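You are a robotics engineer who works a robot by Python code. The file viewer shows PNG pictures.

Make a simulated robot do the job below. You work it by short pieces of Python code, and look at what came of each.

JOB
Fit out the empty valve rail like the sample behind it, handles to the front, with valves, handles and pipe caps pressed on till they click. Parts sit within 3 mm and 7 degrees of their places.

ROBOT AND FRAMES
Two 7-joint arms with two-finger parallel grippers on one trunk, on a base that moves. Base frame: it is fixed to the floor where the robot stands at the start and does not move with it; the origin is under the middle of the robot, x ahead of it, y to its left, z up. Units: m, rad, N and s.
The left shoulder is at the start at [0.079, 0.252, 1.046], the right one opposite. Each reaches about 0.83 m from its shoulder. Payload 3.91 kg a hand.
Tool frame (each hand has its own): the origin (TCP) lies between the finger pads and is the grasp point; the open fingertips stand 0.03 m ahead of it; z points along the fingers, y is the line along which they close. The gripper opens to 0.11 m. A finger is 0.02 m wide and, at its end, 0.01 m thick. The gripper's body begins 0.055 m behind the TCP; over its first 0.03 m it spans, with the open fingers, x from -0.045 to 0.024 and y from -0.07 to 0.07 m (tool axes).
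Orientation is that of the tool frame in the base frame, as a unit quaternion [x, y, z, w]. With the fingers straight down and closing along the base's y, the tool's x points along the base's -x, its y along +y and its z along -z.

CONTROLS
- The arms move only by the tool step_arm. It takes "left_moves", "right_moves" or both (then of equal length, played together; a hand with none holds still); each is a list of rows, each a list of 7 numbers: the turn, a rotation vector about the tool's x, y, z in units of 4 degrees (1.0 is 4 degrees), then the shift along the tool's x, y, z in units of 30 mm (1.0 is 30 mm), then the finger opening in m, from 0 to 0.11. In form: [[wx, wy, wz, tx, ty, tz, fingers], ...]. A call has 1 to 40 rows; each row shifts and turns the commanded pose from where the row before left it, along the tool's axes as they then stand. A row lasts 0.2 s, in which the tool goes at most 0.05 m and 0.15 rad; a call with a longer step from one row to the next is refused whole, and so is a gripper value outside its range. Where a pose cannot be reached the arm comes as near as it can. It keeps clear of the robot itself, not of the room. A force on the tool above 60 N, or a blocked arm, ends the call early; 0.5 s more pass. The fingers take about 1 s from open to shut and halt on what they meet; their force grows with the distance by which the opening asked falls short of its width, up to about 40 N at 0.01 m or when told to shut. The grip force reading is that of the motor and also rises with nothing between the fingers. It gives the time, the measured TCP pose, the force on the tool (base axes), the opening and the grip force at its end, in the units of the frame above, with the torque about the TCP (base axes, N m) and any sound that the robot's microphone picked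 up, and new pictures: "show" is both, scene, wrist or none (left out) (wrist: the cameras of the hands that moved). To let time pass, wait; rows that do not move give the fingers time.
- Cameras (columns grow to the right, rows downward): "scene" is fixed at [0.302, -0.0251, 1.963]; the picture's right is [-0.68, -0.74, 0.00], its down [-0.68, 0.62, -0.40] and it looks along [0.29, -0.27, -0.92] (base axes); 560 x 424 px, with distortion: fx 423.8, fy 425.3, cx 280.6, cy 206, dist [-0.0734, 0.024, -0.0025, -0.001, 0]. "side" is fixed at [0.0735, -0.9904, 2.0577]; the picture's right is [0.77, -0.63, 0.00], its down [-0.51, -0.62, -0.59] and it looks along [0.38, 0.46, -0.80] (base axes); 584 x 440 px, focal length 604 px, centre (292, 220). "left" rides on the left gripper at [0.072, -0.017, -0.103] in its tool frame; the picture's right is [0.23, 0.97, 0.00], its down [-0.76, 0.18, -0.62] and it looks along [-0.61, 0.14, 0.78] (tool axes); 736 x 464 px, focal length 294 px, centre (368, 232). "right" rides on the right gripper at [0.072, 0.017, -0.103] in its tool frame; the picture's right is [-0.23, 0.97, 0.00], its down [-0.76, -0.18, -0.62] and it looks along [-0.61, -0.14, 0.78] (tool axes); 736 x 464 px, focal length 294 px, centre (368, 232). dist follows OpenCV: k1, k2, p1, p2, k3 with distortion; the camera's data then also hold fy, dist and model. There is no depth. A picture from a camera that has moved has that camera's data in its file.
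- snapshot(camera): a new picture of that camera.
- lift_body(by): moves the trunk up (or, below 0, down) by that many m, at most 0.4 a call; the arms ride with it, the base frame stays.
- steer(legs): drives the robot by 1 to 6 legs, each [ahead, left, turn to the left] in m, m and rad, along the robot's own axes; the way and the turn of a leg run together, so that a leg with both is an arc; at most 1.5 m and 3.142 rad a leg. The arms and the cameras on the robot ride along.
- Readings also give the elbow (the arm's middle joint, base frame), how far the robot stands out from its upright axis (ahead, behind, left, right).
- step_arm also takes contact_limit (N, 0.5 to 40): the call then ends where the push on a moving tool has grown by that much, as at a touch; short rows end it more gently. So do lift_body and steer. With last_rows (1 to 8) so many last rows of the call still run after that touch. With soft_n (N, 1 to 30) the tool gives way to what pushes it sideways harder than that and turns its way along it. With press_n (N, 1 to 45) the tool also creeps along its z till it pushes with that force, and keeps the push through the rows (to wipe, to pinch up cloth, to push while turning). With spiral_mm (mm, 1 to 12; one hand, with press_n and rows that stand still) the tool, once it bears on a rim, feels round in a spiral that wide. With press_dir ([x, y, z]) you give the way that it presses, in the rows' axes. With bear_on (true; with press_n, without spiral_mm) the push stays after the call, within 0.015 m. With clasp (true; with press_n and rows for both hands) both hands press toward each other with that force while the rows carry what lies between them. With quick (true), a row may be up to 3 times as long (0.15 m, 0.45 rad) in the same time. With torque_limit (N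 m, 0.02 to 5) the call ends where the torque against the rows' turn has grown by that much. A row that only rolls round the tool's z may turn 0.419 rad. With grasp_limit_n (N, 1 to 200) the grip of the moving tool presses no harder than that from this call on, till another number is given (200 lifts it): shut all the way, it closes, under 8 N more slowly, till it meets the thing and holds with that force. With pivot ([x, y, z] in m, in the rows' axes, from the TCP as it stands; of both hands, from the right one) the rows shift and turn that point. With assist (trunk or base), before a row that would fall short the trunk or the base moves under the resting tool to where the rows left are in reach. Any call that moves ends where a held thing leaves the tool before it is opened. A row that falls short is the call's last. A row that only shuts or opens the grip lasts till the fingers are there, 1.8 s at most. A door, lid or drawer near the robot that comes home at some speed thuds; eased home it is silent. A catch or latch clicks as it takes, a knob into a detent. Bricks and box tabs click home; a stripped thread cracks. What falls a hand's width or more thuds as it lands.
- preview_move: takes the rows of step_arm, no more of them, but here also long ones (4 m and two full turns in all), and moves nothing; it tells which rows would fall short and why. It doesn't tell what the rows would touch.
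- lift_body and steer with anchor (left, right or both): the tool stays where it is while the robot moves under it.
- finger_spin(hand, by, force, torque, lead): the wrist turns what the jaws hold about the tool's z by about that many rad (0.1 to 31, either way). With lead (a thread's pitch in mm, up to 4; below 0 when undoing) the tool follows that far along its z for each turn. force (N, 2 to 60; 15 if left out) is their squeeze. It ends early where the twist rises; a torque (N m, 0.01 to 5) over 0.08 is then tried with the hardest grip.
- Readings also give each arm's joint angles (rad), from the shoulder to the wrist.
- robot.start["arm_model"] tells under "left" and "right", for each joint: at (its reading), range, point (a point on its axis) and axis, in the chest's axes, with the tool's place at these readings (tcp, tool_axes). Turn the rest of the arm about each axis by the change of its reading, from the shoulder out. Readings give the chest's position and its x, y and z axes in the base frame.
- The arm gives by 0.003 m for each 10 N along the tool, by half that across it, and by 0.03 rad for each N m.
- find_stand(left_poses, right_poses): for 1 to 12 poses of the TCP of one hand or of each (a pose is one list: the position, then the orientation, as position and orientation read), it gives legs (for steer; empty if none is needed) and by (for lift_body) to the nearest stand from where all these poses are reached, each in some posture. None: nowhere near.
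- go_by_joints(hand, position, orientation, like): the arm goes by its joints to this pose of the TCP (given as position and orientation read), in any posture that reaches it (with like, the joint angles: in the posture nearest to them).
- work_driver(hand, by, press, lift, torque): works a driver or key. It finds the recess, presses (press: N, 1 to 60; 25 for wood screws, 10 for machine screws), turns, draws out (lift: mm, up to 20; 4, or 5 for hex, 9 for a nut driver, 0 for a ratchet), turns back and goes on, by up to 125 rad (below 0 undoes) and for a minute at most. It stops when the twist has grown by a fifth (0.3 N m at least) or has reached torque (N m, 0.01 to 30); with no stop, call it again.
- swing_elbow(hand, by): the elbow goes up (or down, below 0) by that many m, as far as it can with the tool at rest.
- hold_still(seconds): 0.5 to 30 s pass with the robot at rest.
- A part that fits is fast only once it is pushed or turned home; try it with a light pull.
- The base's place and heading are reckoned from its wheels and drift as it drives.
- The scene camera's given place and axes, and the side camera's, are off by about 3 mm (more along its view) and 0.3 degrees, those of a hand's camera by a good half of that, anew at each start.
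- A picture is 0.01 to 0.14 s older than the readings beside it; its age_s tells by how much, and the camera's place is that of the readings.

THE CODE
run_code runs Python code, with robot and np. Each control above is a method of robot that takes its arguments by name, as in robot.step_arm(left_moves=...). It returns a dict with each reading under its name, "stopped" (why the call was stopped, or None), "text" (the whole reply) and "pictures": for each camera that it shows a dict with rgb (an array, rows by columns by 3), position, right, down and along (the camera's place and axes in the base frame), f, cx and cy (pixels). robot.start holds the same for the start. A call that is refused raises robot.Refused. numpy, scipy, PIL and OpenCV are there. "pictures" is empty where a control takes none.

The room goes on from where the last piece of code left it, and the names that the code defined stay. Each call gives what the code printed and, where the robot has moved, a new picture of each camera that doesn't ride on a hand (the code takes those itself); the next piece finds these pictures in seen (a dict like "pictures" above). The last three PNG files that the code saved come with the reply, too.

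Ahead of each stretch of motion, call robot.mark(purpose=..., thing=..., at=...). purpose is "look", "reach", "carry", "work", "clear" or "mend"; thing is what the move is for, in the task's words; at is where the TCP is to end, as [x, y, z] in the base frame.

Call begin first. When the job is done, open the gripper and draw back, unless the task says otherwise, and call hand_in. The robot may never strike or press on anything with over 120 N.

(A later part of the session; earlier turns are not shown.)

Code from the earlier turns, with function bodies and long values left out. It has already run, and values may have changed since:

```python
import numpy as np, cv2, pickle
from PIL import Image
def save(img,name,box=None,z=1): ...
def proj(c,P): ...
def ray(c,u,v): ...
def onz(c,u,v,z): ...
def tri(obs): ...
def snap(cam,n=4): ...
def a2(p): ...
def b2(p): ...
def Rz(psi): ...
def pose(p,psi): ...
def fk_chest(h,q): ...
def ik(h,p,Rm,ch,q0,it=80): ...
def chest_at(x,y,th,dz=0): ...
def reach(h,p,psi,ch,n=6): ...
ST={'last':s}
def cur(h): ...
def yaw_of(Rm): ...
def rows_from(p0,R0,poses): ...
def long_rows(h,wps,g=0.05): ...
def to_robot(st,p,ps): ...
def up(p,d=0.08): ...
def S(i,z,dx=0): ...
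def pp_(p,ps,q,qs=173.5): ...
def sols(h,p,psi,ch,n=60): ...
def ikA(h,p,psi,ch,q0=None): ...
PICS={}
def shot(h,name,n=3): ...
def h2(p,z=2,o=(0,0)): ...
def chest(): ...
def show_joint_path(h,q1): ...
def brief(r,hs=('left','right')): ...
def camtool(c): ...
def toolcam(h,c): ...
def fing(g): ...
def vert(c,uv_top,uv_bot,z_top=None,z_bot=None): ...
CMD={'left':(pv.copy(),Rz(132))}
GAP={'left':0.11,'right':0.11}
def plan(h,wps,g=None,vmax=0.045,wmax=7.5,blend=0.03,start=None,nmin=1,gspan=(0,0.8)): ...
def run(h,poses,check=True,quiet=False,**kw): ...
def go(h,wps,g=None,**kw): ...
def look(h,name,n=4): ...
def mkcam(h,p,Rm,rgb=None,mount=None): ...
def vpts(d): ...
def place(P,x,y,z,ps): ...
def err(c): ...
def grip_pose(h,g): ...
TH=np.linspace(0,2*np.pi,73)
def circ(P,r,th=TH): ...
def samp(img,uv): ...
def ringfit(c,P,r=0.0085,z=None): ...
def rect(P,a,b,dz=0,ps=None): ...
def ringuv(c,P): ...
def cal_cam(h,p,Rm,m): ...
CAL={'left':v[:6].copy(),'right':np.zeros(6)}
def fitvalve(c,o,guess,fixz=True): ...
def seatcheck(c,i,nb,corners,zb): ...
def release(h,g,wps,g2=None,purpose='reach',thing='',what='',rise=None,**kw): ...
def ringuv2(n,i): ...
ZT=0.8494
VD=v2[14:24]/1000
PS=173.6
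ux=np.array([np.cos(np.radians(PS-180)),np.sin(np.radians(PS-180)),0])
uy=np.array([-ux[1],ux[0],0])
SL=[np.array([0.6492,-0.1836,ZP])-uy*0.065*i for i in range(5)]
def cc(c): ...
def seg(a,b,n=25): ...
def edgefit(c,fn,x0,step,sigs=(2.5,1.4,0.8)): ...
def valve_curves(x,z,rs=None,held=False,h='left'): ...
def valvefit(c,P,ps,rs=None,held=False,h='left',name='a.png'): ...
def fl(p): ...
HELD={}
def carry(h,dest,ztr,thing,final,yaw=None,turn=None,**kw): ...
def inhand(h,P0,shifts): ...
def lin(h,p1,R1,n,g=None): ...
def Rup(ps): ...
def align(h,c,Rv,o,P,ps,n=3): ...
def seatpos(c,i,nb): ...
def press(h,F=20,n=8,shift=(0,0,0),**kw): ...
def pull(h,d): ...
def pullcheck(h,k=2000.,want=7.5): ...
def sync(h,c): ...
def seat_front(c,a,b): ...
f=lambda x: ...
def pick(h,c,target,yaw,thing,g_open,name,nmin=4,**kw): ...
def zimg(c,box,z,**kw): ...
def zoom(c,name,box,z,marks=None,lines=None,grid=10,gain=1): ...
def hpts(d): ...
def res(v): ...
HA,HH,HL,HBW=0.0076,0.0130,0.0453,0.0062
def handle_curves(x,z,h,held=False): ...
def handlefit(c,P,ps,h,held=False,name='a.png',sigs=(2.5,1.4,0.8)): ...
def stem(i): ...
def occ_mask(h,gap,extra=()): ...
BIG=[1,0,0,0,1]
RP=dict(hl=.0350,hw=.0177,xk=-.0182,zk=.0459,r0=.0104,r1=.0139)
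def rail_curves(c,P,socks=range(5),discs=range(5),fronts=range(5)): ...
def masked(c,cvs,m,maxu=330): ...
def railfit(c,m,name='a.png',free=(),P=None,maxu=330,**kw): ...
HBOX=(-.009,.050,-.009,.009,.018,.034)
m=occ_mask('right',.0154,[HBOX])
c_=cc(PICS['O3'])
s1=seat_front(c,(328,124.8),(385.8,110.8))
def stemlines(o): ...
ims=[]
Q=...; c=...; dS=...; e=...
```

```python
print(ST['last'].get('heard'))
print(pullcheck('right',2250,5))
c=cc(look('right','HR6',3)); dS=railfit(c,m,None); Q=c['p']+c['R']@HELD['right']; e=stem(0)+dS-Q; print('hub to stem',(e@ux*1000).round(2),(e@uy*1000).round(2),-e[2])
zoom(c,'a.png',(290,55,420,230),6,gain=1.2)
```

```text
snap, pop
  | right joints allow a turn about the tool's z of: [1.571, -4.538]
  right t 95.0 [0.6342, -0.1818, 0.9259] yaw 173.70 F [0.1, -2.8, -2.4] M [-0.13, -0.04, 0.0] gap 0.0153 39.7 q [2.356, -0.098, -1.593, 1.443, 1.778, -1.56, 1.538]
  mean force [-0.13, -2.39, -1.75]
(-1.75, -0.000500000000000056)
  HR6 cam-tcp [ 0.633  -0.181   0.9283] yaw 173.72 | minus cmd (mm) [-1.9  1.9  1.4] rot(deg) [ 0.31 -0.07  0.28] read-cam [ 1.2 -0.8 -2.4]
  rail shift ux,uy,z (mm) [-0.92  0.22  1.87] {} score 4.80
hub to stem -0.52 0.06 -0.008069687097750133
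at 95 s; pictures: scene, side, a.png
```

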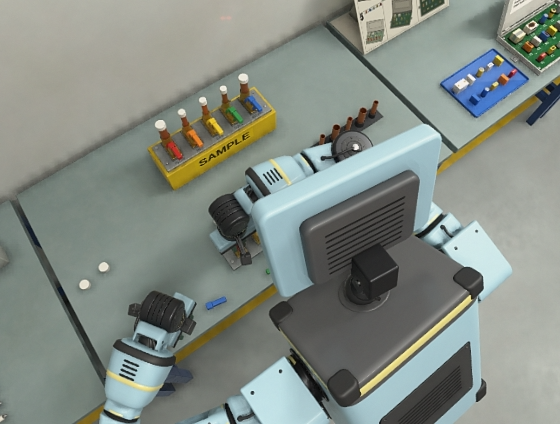

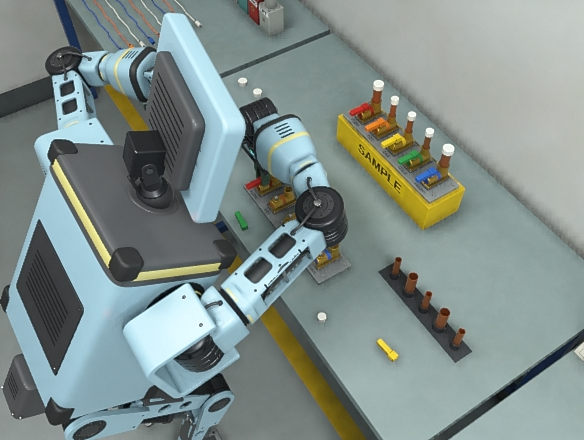

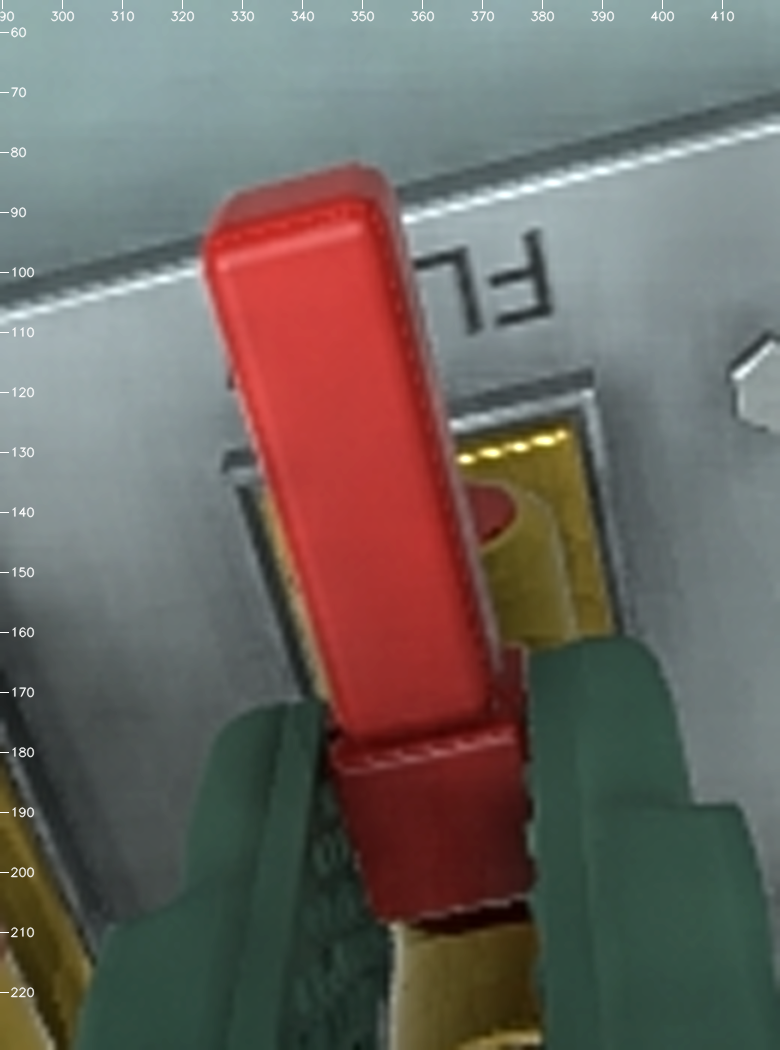

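```python
def pull1(h,d,k=2000.):
    p,Rm=CMD[h]; t=Rm.T@[0,0,d]/0.03
    r=robot.step_arm(**{h+'_moves':[[0,0,0,*map(float,t),GAP[h]]]+[[0,0,0,0,0,0,GAP[h]]]*2}); ST['last']=r; brief(r,(h,)); print('  mean force',r.get(h+'_mean force')); CMD[h]=(p+[0,0,d],Rm)
pull1('right',0.002)
c=cc(look('right','HR7',3)); dS=railfit(c,m,None); Q=c['p']+c['R']@HELD['right']; e=stem(0)+dS-Q; print('hub to stem',(e@ux*1000).round(2),(e@uy*1000).round(2),-e[2])
zoom(c,'a.png',(290,55,420,230),6,gain=1.2)
```

```text
| right joints allow a turn about the tool's z of: [1.571, -4.538] / heard: pop
  right t 95.7 [0.6336, -0.1804, 0.9295] yaw 173.81 F [0.5, -0.7, 0.1] M [-0.03, -0.01, -0.01] gap 0.0153 40.0 q [2.358, -0.096, -1.587, 1.445, 1.782, -1.562, 1.538]
  mean force [0.61, -1.16, -0.9]
  HR7 cam-tcp [ 0.6327 -0.1811  0.9299] yaw 173.84 | minus cmd (mm) [-2.1  1.7  1. ] rot(deg) [0.05 0.01 0.16] read-cam [ 0.9  0.7 -0.4]
  rail shift ux,uy,z (mm) [-0.61  0.31  1.22] {} score 4.75
hub to stem 0.33 -0.55 -0.0048013314802591855
at 96 s; pictures: scene, side, a.png
```

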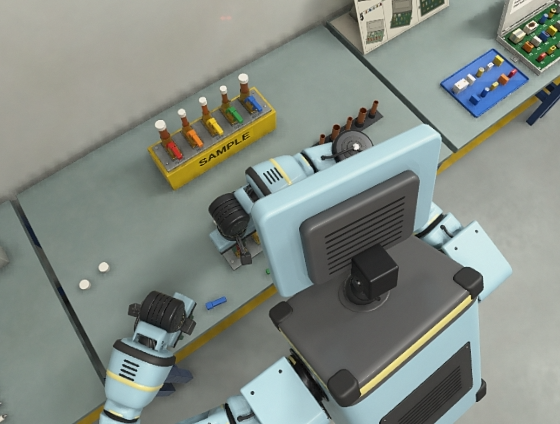

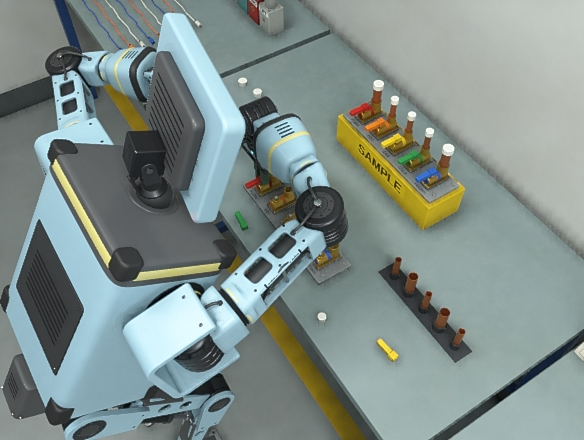

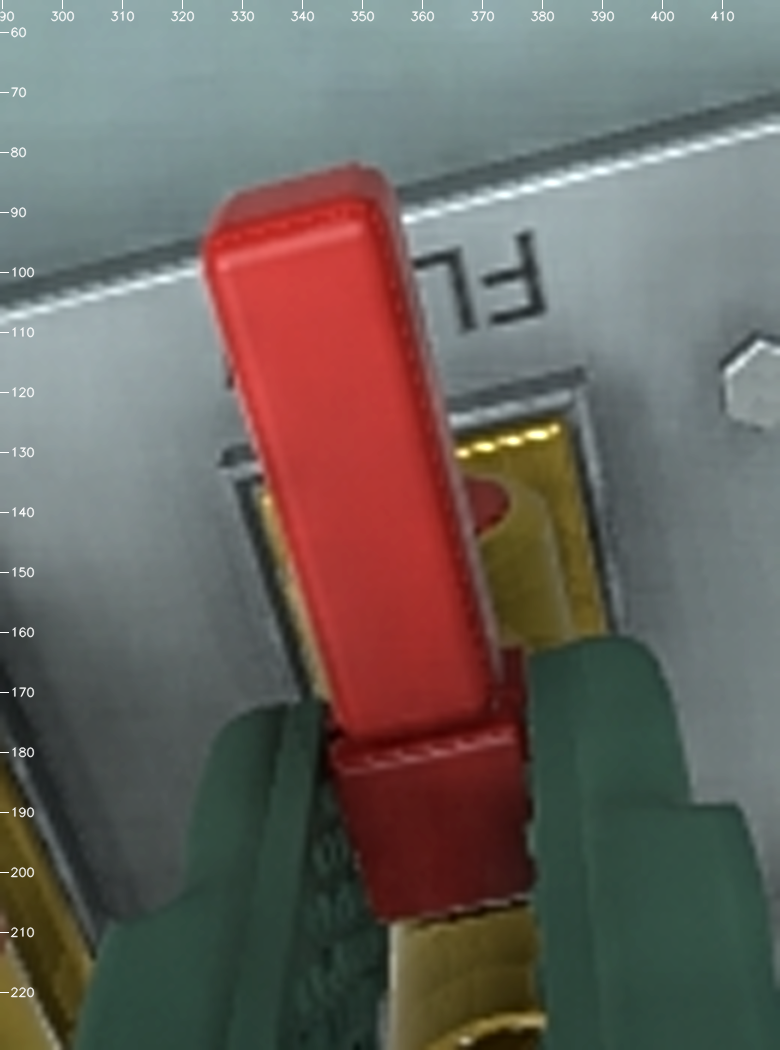

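```python
def pixfit(c,i,name=None):
    dS=railfit(c,m,name); Q=c['p']+c['R']@HELD[c_hand]; e=stem(i)+dS-Q; print('  hub to stem',(e@ux*1000).round(2),(e@uy*1000).round(2),(-e[2]*1000).round(2)); return e
c_hand='right'
robot.mark(purpose='mend',thing='red handle',at=[0.634,-0.182,0.927])
r=go('right',[(CMD['right'][0]+ux*0.0008-uy*0.0008+[0,0,0.0065],PS+0.25)],nmin=2)
c=cc(look('right','HR8',3)); e=pixfit(c,0)
r=press('right',12,8,(ux*(e@ux+0.0005)+uy*(e@uy-0.0003))*0.7)
c=cc(look('right','HR9',3)); e=pixfit(c,0); zoom(c,'a.png',(290,55,420,230),5,gain=1.2)
```

```text
| right joints allow a turn about the tool's z of: [1.571, -4.538]
  right t 96.5 [0.6353, -0.1822, 0.9368] yaw 173.81 F [-0.2, -0.7, -1.0] M [0.03, -0.01, 0.0] gap 0.0153 40.4 q [2.367, -0.093, -1.576, 1.438, 1.789, -1.574, 1.529]
  HR8 cam-tcp [ 0.6346 -0.1817  0.9376] yaw 173.77 | minus cmd (mm) [-1.   2.1  2.2] rot(deg) [ 0.02 -0.07  0.08] read-cam [ 0.7 -0.5 -0.8]
  rail shift ux,uy,z (mm) [-0.11  0.72  0.99] {} score 4.62
  hub to stem -1.1 0.8 2.92
  | right joints allow a turn about the tool's z of: [1.571, -4.538] / heard: snap
  right t 98.3 [0.6342, -0.1807, 0.9254] yaw 173.70 F [0.5, -1.0, 12.1] M [-0.03, -0.02, 0.01] gap 0.0153 39.8 q [2.347, -0.093, -1.587, 1.449, 1.77, -1.56, 1.539]
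  HR9 cam-tcp [ 0.6343 -0.1801  0.9278] yaw 173.81 | minus cmd (mm) [-0.9  3.2 -7.7] rot(deg) [-0.16 -0.25  0.04] read-cam [-0.1 -0.6 -2.4]
  rail shift ux,uy,z (mm) [0.42 1.52 1.01] {} score 4.83
  hub to stem 0.15 0.07 -7.72
at 98 s; pictures: scene, side, a.png
```

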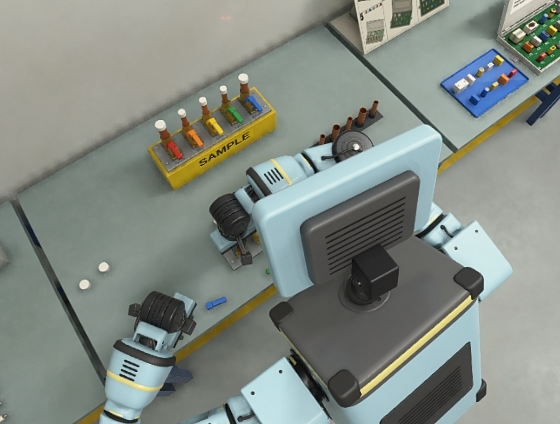

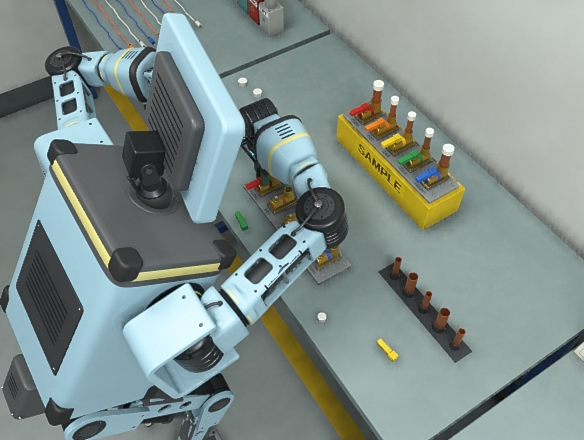

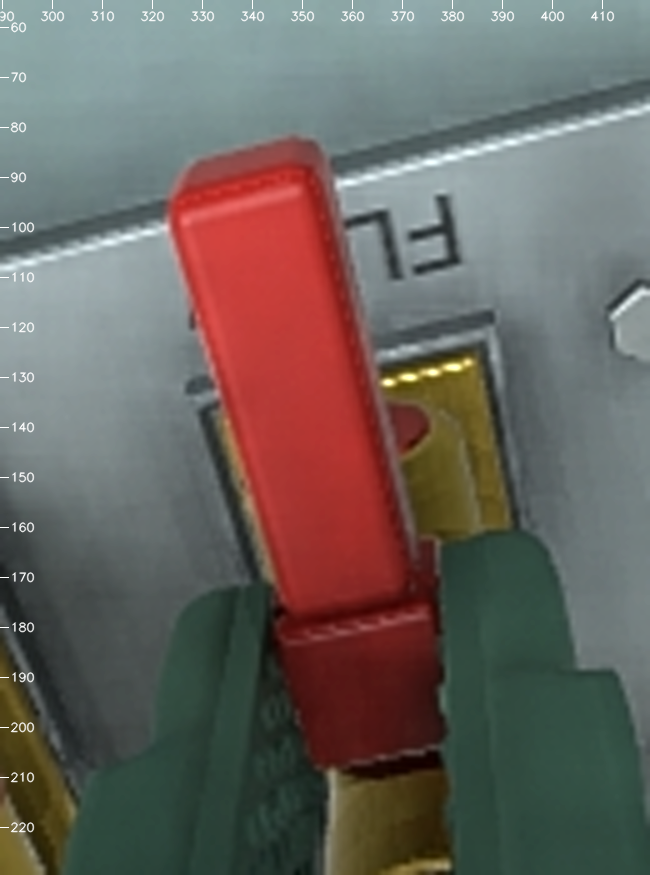

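```python
robot.mark(purpose='work',thing='red handle',at=[0.634,-0.182,0.927])
print(pullcheck('right',1950,2.4))
c=cc(look('right','HR10',3)); e=pixfit(c,0)
```

```text
| right joints allow a turn about the tool's z of: [1.571, -4.538]
  right t 99.4 [0.6329, -0.1822, 0.9281] yaw 173.93 F [0.4, -0.5, -3.1] M [-0.02, 0.01, -0.02] gap 0.0153 39.8 q [2.349, -0.093, -1.581, 1.445, 1.775, -1.567, 1.538]
  mean force [0.24, -0.04, -2.74]
(-2.74, 0.0027000000000000357)
  HR10 cam-tcp [ 0.6351 -0.1817  0.9295] yaw 173.84 | minus cmd (mm) [-0.1  1.6  1.4] rot(deg) [0.11 0.01 0.01] read-cam [-2.2 -0.5 -1.4]
  rail shift ux,uy,z (mm) [-0.04 -0.17  1.35] {} score 4.74
  hub to stem -0.06 0.09 -5.83
at 99 s; pictures: scene, side
```

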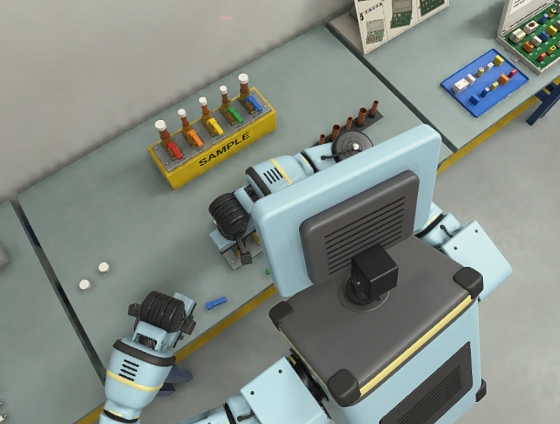

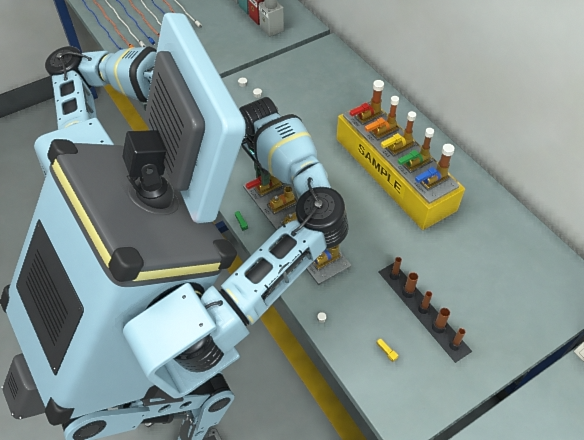

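```python
Image.fromarray(np.hstack([zimg(PICS[n],(320,75,400,230),5,gain=1.2) for n in ('HR5','HR9','HR10','HR7')])).save('a.png')
def flow(a,b,box):
    A=cv2.cvtColor(PICS[a]['rgb'],cv2.COLOR_RGB2GRAY).astype(np.float32)[box[1]:box[3],box[0]:box[2]]; B_=cv2.cvtColor(PICS[b]['rgb'],cv2.COLOR_RGB2GRAY).astype(np.float32)[box[1]:box[3],box[0]:box[2]]
    W=np.eye(2,3,dtype=np.float32); cv2.findTransformECC(A,B_,W,cv2.MOTION_TRANSLATION,(3,100,1e-6),None,1); return W[:,2].round(2)
for a,b in [('HR5','HR6'),('HR5','HR9'),('HR9','HR10'),('HR6','HR7')]:
    print(a,b,[flow(a,b,bx) for bx in [(405,100,435,130),(230,135,290,215),(130,160,210,240),(40,185,120,260)]])
```

```text
HR5 HR6 [array([-0.32,  0.36], dtype=float32), array([-0.45, -0.5 ], dtype=float32), array([ 0.43, -1.06], dtype=float32), array([ 1.34, -1.51], dtype=float32)]
HR5 HR9 [array([-0.27,  0.34], dtype=float32), array([-0.16,  0.35], dtype=float32), array([0.05, 0.25], dtype=float32), array([0.08, 0.15], dtype=float32)]
HR9 HR10 [array([ 0.02, -1.28], dtype=float32), array([ 1.37, -2.19], dtype=float32), array([ 2.18, -2.55], dtype=float32), array([ 3.51, -2.79], dtype=float32)]
HR6 HR7 [array([-1.75, -0.46], dtype=float32), array([ 1.01, -1.15], dtype=float32), array([ 2.06, -1.29], dtype=float32), array([ 2.68, -1.23], dtype=float32)]
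at 99 s; pictures: a.png
```

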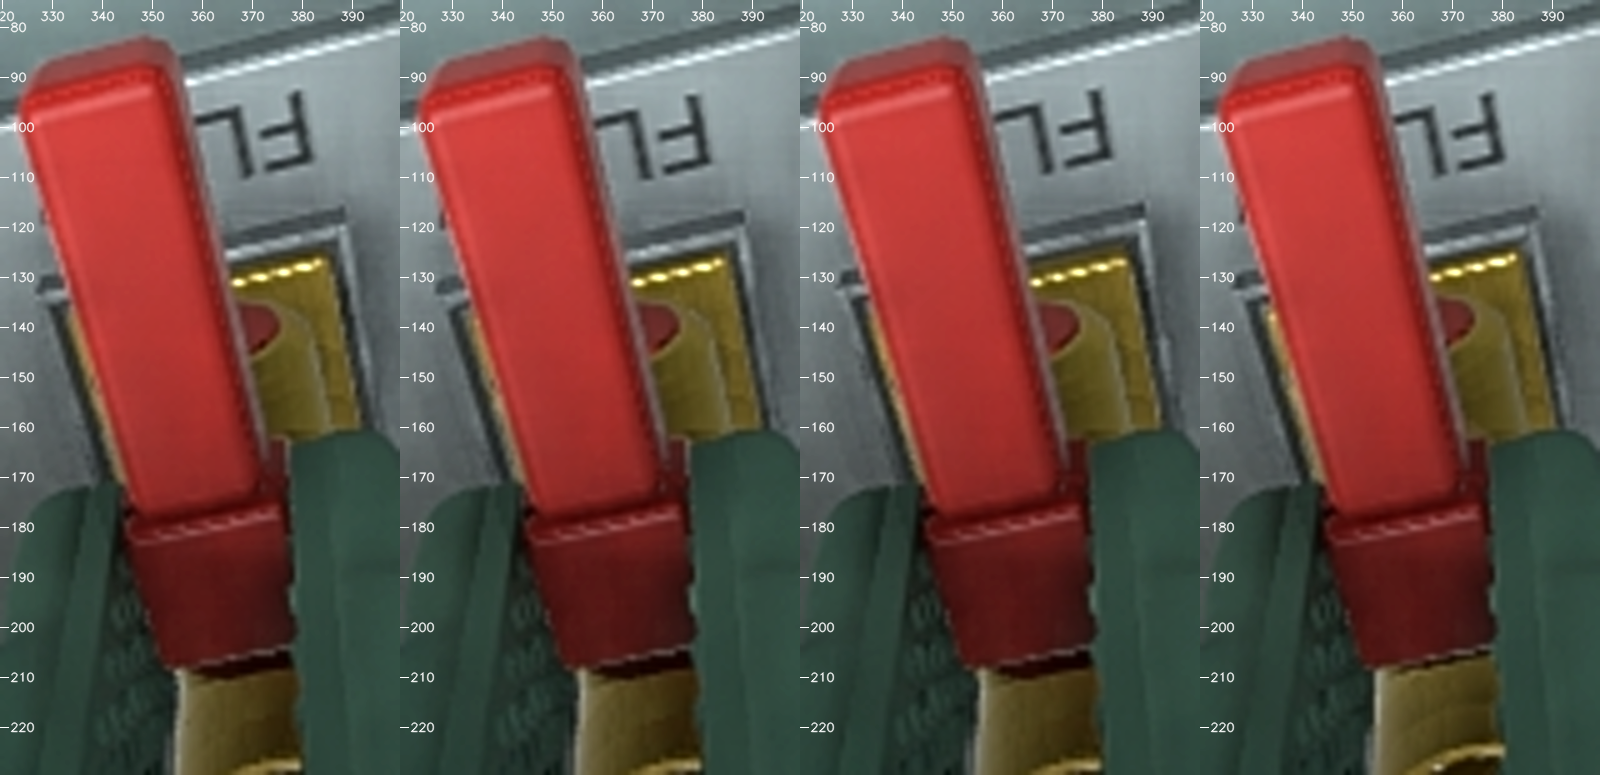

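```python
def settle(h,d=0.004):
    p,Rm=CMD[h]; r=run(h,[(p-[0,0,d],Rm,GAP[h])],check=False); return r
settle('right')
p=CMD['right'][0]; hp=np.array([0.5718,-0.7141,0.912])
r=release('right',0.034,[([p[0],p[1],0.98],PS),([hp[0],hp[1],0.955],89.4),(hp,89.4)],0.038,thing='yellow handle',what='red handle')
c=cc(look('right','HY1',4)); Q,yh=handlefit(c,[hp[0],hp[1],ZT],89.4,'right',name='a.png')
zoom(snap('side',3),'b.png',(235,150,345,280),8,grid=0)
```

```text
| right joints allow a turn about the tool's z of: [1.571, -4.538]
  right t 99.9 [0.6334, -0.182, 0.9279] yaw 173.81 F [-0.5, -0.8, 4.1] M [-0.02, -0.06, 0.01] gap 0.0153 40.0 q [2.347, -0.093, -1.583, 1.447, 1.768, -1.564, 1.539]
  | right joints allow a turn about the tool's z of: [0.873, -5.061]
  right t 104.7 [0.5741, -0.7139, 0.9114] yaw 89.60 F [0.4, -0.1, 0.6] M [0.02, 0.01, -0.02] gap 0.0383 0.0 q [2.314, 1.379, -1.604, 1.988, 1.658, -1.679, 2.086]
  HY1 cam-tcp [ 0.573  -0.7139  0.9123] yaw 89.53 | minus cmd (mm) [1.2 0.2 0.3] rot(deg) [ 0.06  0.09 -0.13] read-cam [ 1.1 -0.  -0.9]
  handle [ 0.5723 -0.715   0.8494] yaw 88.74 score 6.26 in tool [-1.26 -1.18 62.45] dyaw -0.80
at 105 s; pictures: scene, side, a.png, b.png
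```

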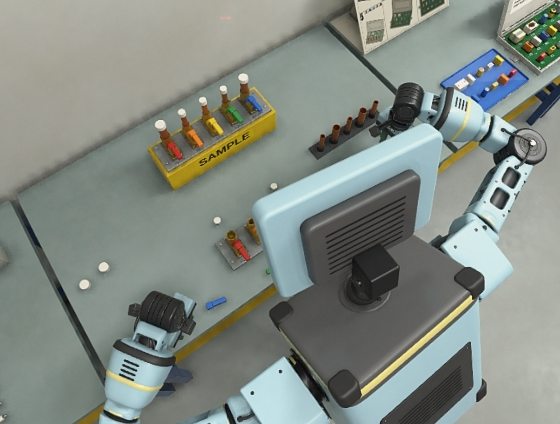

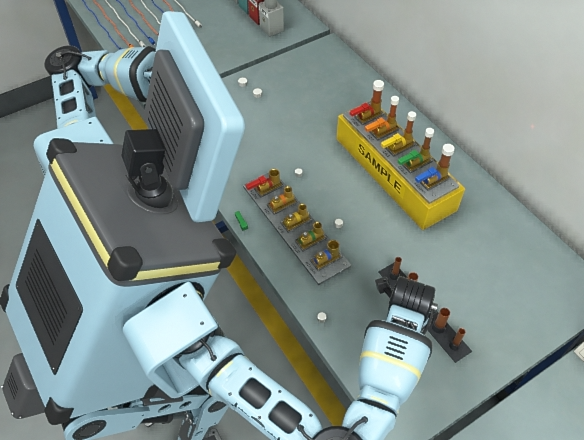

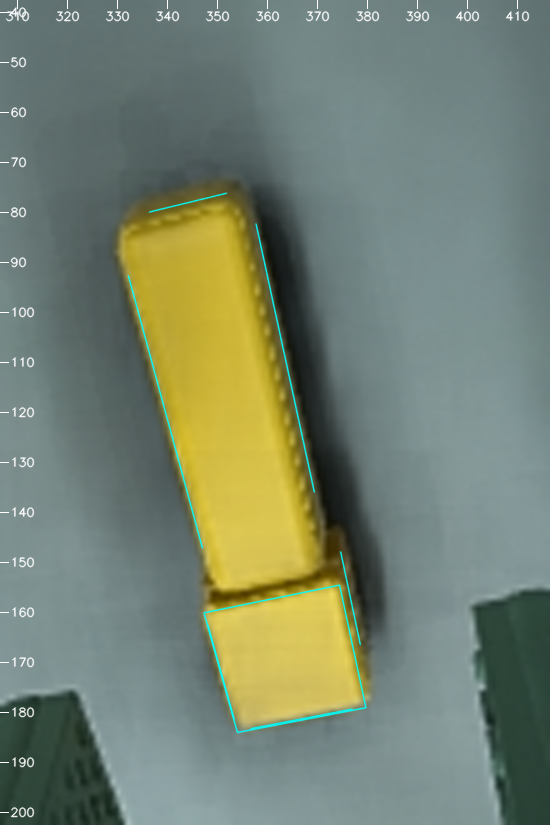

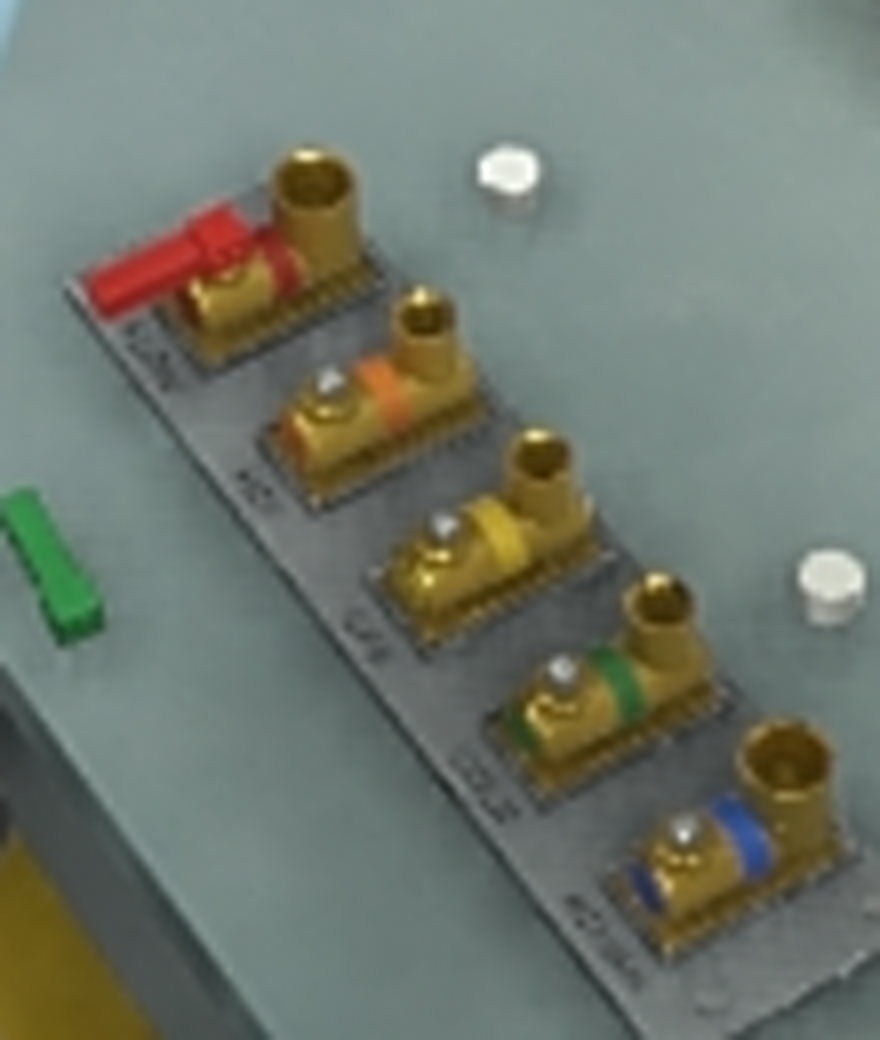

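```python
def handle_curves(x,z,h,held=False):
    sg=1 if h=='left' else -1
    cv=[seg((-HA,-.005,HH-.0003),(-HA,.005,HH-.0003),40),seg((HL,-.004,.0015),(HL,.004,.0015),4),
        seg((.014,sg*HBW,.0015),(.042,sg*HBW,.0015),20),seg((.014,-sg*HBW,.011),(.042,-sg*HBW,.011),20)]
    if not held: cv+=[seg((-.006,sg*HA,.0),(.006,sg*HA,.0),8),seg((-.006,-sg*HA,HH-.0003),(.006,-sg*HA,HH-.0003),12)]
    return [place(k,x[0],x[1],z,x[2]) for k in cv]
c_=cc(PICS['HR2']); handlefit(c_,np.r_[c_['p'][:2],ZT]+c_['R']@[.0017,0,0],yaw_of(c_['R']),'right',True,name=None)
c=cc(PICS['HY1']); Q,yh=handlefit(c,[hp[0],hp[1],ZT],89.4,'right',name=None)
def do_handle_pick(h,c,Q,yh,i,thing,tag):
    global m,c_hand
    sync(h,c); c_hand=h
    c=pick(h,c,[Q[0],Q[1],0.8825],yh,thing,0.032,tag+'2')
    Q,yh=handlefit(c,np.r_[c['p'][:2],ZT],yaw_of(c['R']),h,True,name='b.png'); HELD[h]=c['R'].T@(Q-c['p'])
    assert 0.014<ST['last'][h+'_finger_gap']<0.017
    m=occ_mask(h,.0154,[HBOX])
    return c
c=do_handle_pick('right',c,Q,yh,2,'yellow handle','HY')
d=stem(2)-Rz(PS)@HELD['right']
carry('right',d+[0,0,0.006],0.965,'yellow handle',d-[0,0,.0075],yaw=PS+.2)
c=cc(look('right','HY3',4)); e=pixfit(c,2,'a.png'); handlefit(c,c['p']+c['R']@HELD['right'],yaw_of(c['R']),'right',True,name='c.png',sigs=(1,.8))
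```

```text
handle [ 0.748  -0.4449  0.8494] yaw 252.94 score 4.60 in tool [ 1.55 -0.08 32.89] dyaw -0.46
  handle [ 0.5724 -0.7147  0.8494] yaw 88.88 score 6.68 in tool [-0.96 -1.12 62.45] dyaw -0.65
  | right joints allow a turn about the tool's z of: [0.873, -5.061]
  right t 106.4 [0.5695, -0.7141, 0.8822] yaw 88.70 F [-1.0, -0.4, 0.3] M [0.02, 0.03, 0.01] gap 0.0149 39.8 q [2.257, 1.395, -1.627, 2.007, 1.614, -1.613, 2.101]
  HY2 cam-tcp [ 0.5711 -0.7143  0.8841] yaw 88.60 | minus cmd (mm) [-1.2  0.4  1.6] rot(deg) [0.23 0.02 0.15] read-cam [-1.6  0.2 -1.9]
  handle [ 0.5701 -0.7149  0.8494] yaw 88.68 score 5.43 in tool [-0.69 -0.08 33.77] dyaw 0.08
  | right joints allow a turn about the tool's z of: [1.745, -4.538]
  right t 110.1 [0.6146, -0.3111, 0.9415] yaw 173.93 F [-0.3, 0.2, -0.5] M [-0.02, 0.05, 0.0] gap 0.0149 40.2 q [2.36, 0.297, -1.56, 1.841, 1.787, -1.592, 1.545]
  HY3 cam-tcp [ 0.6142 -0.3094  0.9412] yaw 173.98 | minus cmd (mm) [-3.   1.3  1. ] rot(deg) [ 0.21  0.01 -0.18] read-cam [ 0.4 -1.7  0.3]
  rail shift ux,uy,z (mm) [ 0.14 -0.04  1.56] {} score 4.19
  hub to stem 2.93 -0.08 5.59
  handle [ 0.6144 -0.311   0.9076] yaw 173.97 score 4.98 in tool [-0.07 -0.62 33.77] dyaw -0.01
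at 110 s; pictures: scene, side, b.png, a.png, c.png
```

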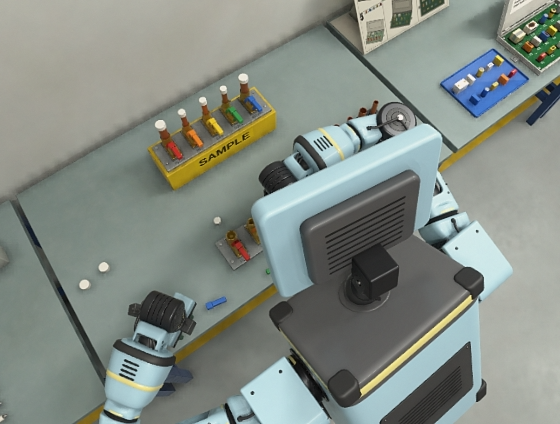

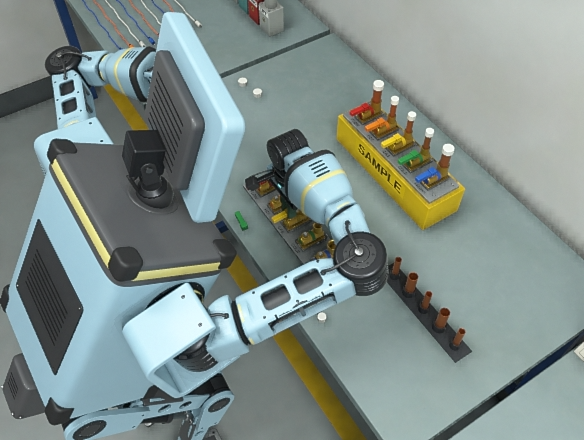

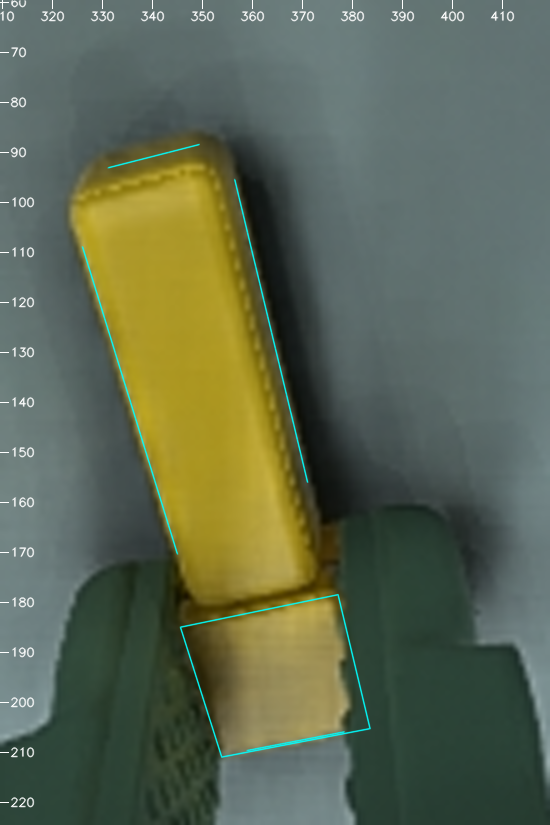

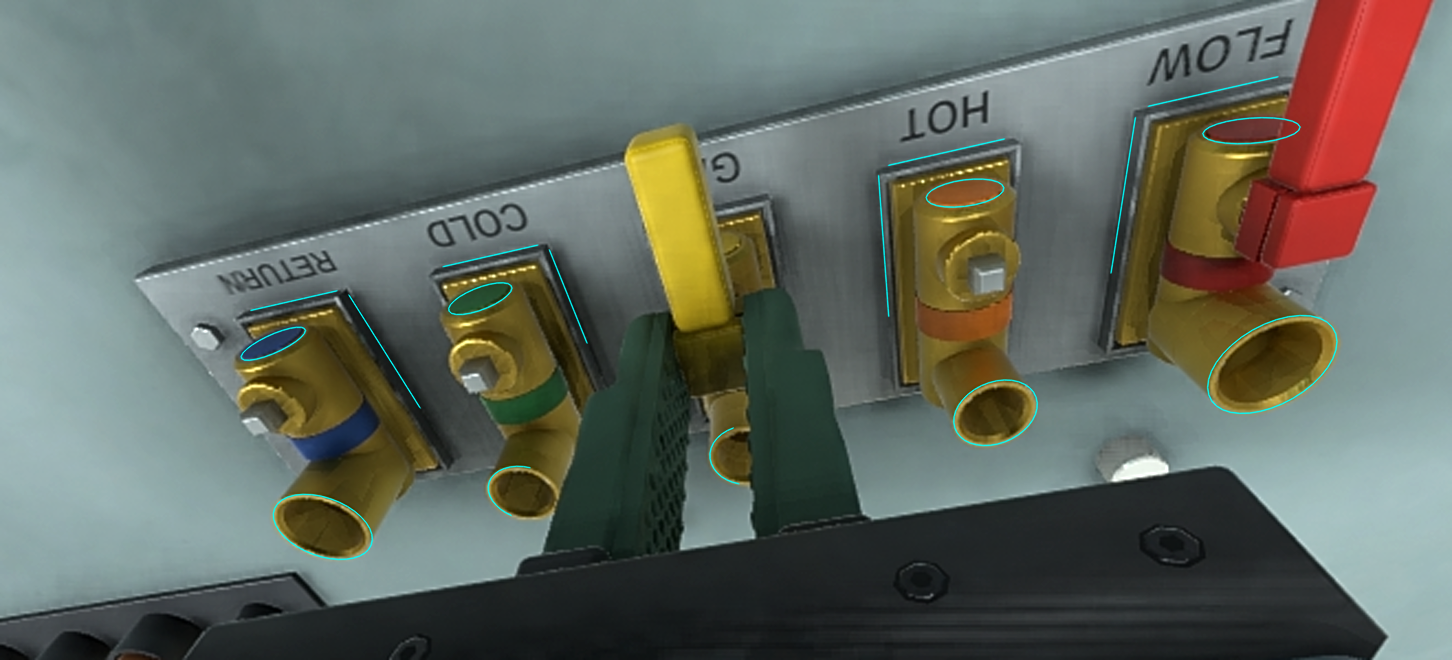

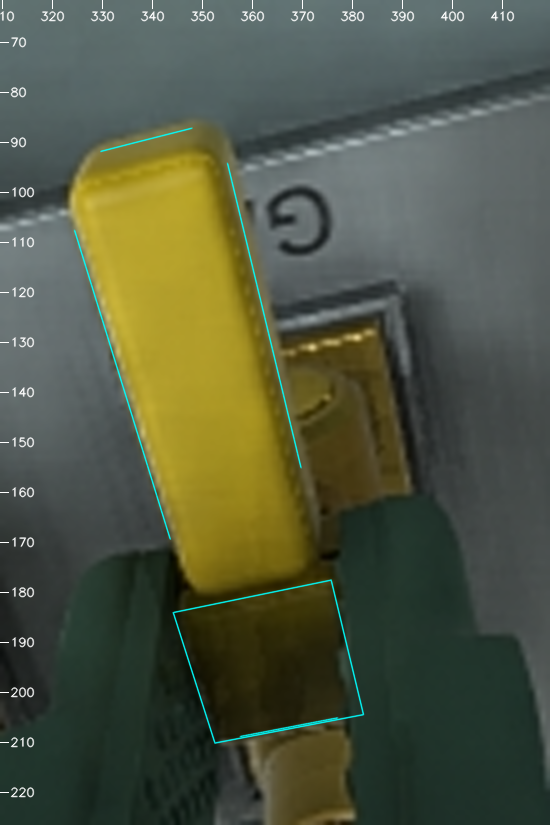

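```python
HELD['right'][0]+=0.0003
def do_handle_set(h,c,i,thing,tag,F=12):
    e=pixfit(c,i)
    r=go(h,[(CMD[h][0]+e+[0,0,0.001],yaw_of(CMD[h][1])+PS+.1-yaw_of(c['R']))],nmin=2)
    c=cc(look(h,tag+'4',3)); e=pixfit(c,i)
    if np.linalg.norm(e[:2])>0.0016: print('not pressed'); return c,False
    robot.mark(purpose='work',thing=thing,at=fl(CMD[h][0]-[0,0,.009]))
    r=press(h,F,8,np.r_[e[:2],0]*0.7)
    c=cc(look(h,tag+'5',3)); e=pixfit(c,i)
    if r.get('heard')=='snap' and e[2]>0.006:
        F1,dz=pullcheck(h,2100,1.8); ok=not ST['last'].get('heard')
        c=cc(look(h,tag+'6',3)); e=pixfit(c,i); return c,ok and F1<-0.8
    return c,False
c,ok=do_handle_set('right',c,2,'yellow handle','HY'); print(ok); zoom(c,'a.png',(290,55,420,230),5,gain=1.2)
```

```text
rail shift ux,uy,z (mm) [ 0.14 -0.04  1.56] {} score 4.19
  hub to stem 3.23 -0.08 5.59
  | right joints allow a turn about the tool's z of: [1.745, -4.538]
  right t 110.7 [0.6183, -0.31, 0.9353] yaw 173.46 F [0.2, 0.1, 1.3] M [0.0, 0.0, 0.0] gap 0.0149 40.2 q [2.351, 0.297, -1.566, 1.834, 1.777, -1.587, 1.546]
  HY4 cam-tcp [ 0.6162 -0.3103  0.9362] yaw 173.45 | minus cmd (mm) [-4.1  0.9  0.6] rot(deg) [0.27 0.06 0.07] read-cam [ 2.1  0.3 -0.9]
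  rail shift ux,uy,z (mm) [0.04 0.76 1.34] {} score 4.26
  hub to stem 0.31 0.31 0.24
  | right joints allow a turn about the tool's z of: [1.745, -4.538] / heard: snap, pop
  right t 112.5 [0.6176, -0.3106, 0.9271] yaw 173.46 F [-0.1, -1.8, 13.7] M [-0.08, 0.11, 0.03] gap 0.0149 40.3 q [2.334, 0.298, -1.574, 1.838, 1.756, -1.576, 1.546]
  HY5 cam-tcp [ 0.6176 -0.3112  0.9296] yaw 173.41 | minus cmd (mm) [-3.  -0.2 -6. ] rot(deg) [ 0.16 -0.1   0.11] read-cam [-0.   0.6 -2.5]
  rail shift ux,uy,z (mm) [-0.11  0.25  2.51] {} score 4.15
  hub to stem -0.34 0.43 -8.35
False
at 113 s; pictures: scene, side, a.png
```

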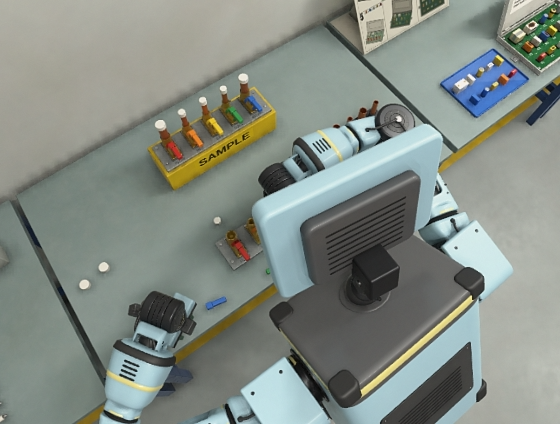

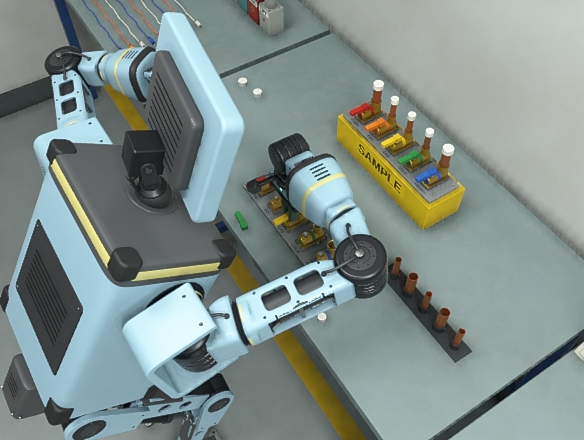

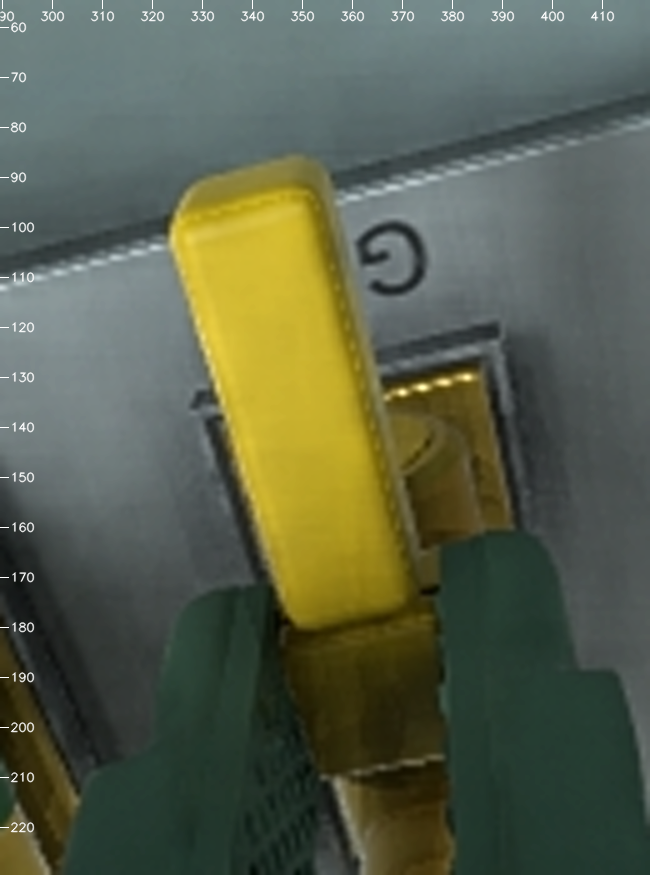

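```python
def pull(h,d,side=(0,0,0)):
    p,Rm=CMD[h]; t=Rm.T@(np.array(side,float)+[0,0,d])/3/0.03
    r=robot.step_arm(**{h+'_moves':[[0,0,0,*map(float,t),GAP[h]]]*3+[[0,0,0,0,0,0,GAP[h]]]*3}); ST['last']=r; brief(r,(h,)); print('  mean force',r.get(h+'_mean force')); CMD[h]=(p+side,Rm); return r
def pullcheck(h,k=2000.,want=7.5,relax=True):
    r0=ST['last']; z0=r0[h+'_position'][2]; F=np.array(r0[h+'_contact_force']); Fm=np.array(r0.get(h+'_mean force',F))
    side=np.r_[(F[:2]+Fm[:2])/2/5000,0] if relax else np.zeros(3)
    r=pull(h,(F[2]+want)/k,side); F1=r[h+'_mean force'][2]; z1=r[h+'_position'][2]
    CMD[h]=(np.r_[CMD[h][0][:2],(z0+z1)/2-F1/k],CMD[h][1]); return F1,z1-z0
print(ST['last'].get('right_mean force'))
print(pullcheck('right',2100,1.8))
c=cc(look('right','HY6',3)); e=pixfit(c,2)
```

```text
[-0.11, -1.34, 7.95]
  | right joints allow a turn about the tool's z of: [1.745, -4.538]
  right t 113.8 [0.6181, -0.311, 0.9284] yaw 173.46 F [0.0, 0.3, -2.8] M [0.0, 0.03, -0.01] gap 0.0149 39.8 q [2.335, 0.297, -1.571, 1.838, 1.761, -1.581, 1.548]
  mean force [-0.02, -0.22, -1.84]
(-1.84, 0.0012999999999999678)
  HY6 cam-tcp [ 0.6171 -0.3102  0.9295] yaw 173.49 | minus cmd (mm) [-3.5  1.1  0.9] rot(deg) [ 0.28 -0.01  0.03] read-cam [ 1.  -0.8 -1.1]
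  rail shift ux,uy,z (mm) [-0.23  0.47  1.92] {} score 4.40
  hub to stem -0.35 0.43 -7.15
at 114 s; pictures: scene, side
```

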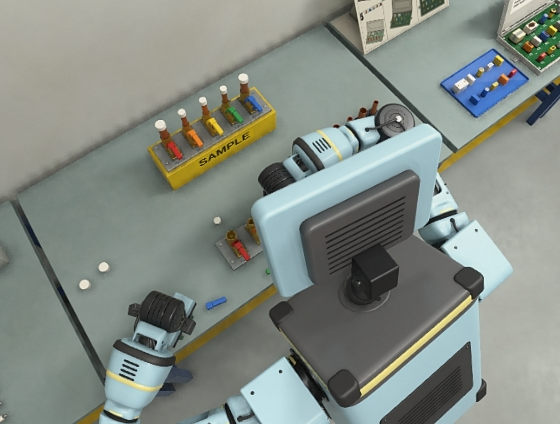

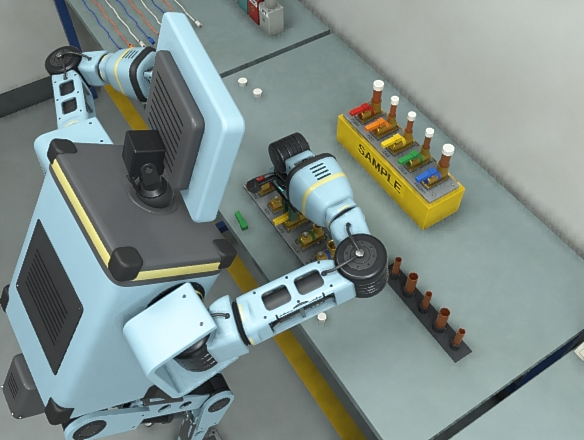

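```python
robot.mark(purpose='clear',thing='yellow handle',at=[0.617,-0.311,0.975])
run('right',[(CMD['right'][0],CMD['right'][1],0.034)],check=False)
c=cc(look('right','HY7',4)); m7=occ_mask('right',.034,[HBOX])
def hheight(n,i,mm):
    c=cc(PICS[n]); dS=railfit(c,mm,None); o=stem(i)+dS
    x,sc_=edgefit(c,lambda x:handle_curves([o[0]+x[1]*uy[0],o[1]+x[1]*uy[1],PS],o[2]+x[0],'right',True)[:1],[-0.008,0],[.001,1e-6],(1.5,.8)); print(n,'hub bottom below stem top (if centred) %.2f'%(x[0]*1000))
for n,mm in [('HY5',m),('HY6',m),('HY7',m7)]: hheight(n,2,mm)
Image.fromarray(np.hstack([zimg(PICS[n],(320,75,400,230),6,gain=1.4) for n in ('HY5','HY6','HY7')])).save('a.png')
```

```text
| right joints allow a turn about the tool's z of: [1.745, -4.538]
  right t 114.4 [0.617, -0.3108, 0.93] yaw 173.46 F [0.0, 0.4, -0.3] M [-0.02, -0.01, 0.03] gap 0.034 0.1 q [2.337, 0.3, -1.569, 1.84, 1.759, -1.58, 1.548]
  HY7 cam-tcp [ 0.6165 -0.3108  0.9308] yaw 173.39 | minus cmd (mm) [-4.   0.5  2.2] rot(deg) [-0.06 -0.08  0.12] read-cam [ 0.5 -0.  -0.8]
  rail shift ux,uy,z (mm) [-0.11  0.25  2.51] {} score 4.15
HY5 hub bottom below stem top (if centred) -6.75
  rail shift ux,uy,z (mm) [-0.23  0.47  1.92] {} score 4.40
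HY6 hub bottom below stem top (if centred) -7.25
  rail shift ux,uy,z (mm) [-0.73  0.08  1.73] {} score 3.99
HY7 hub bottom below stem top (if centred) -5.75
at 114 s; pictures: scene, side, a.png
```

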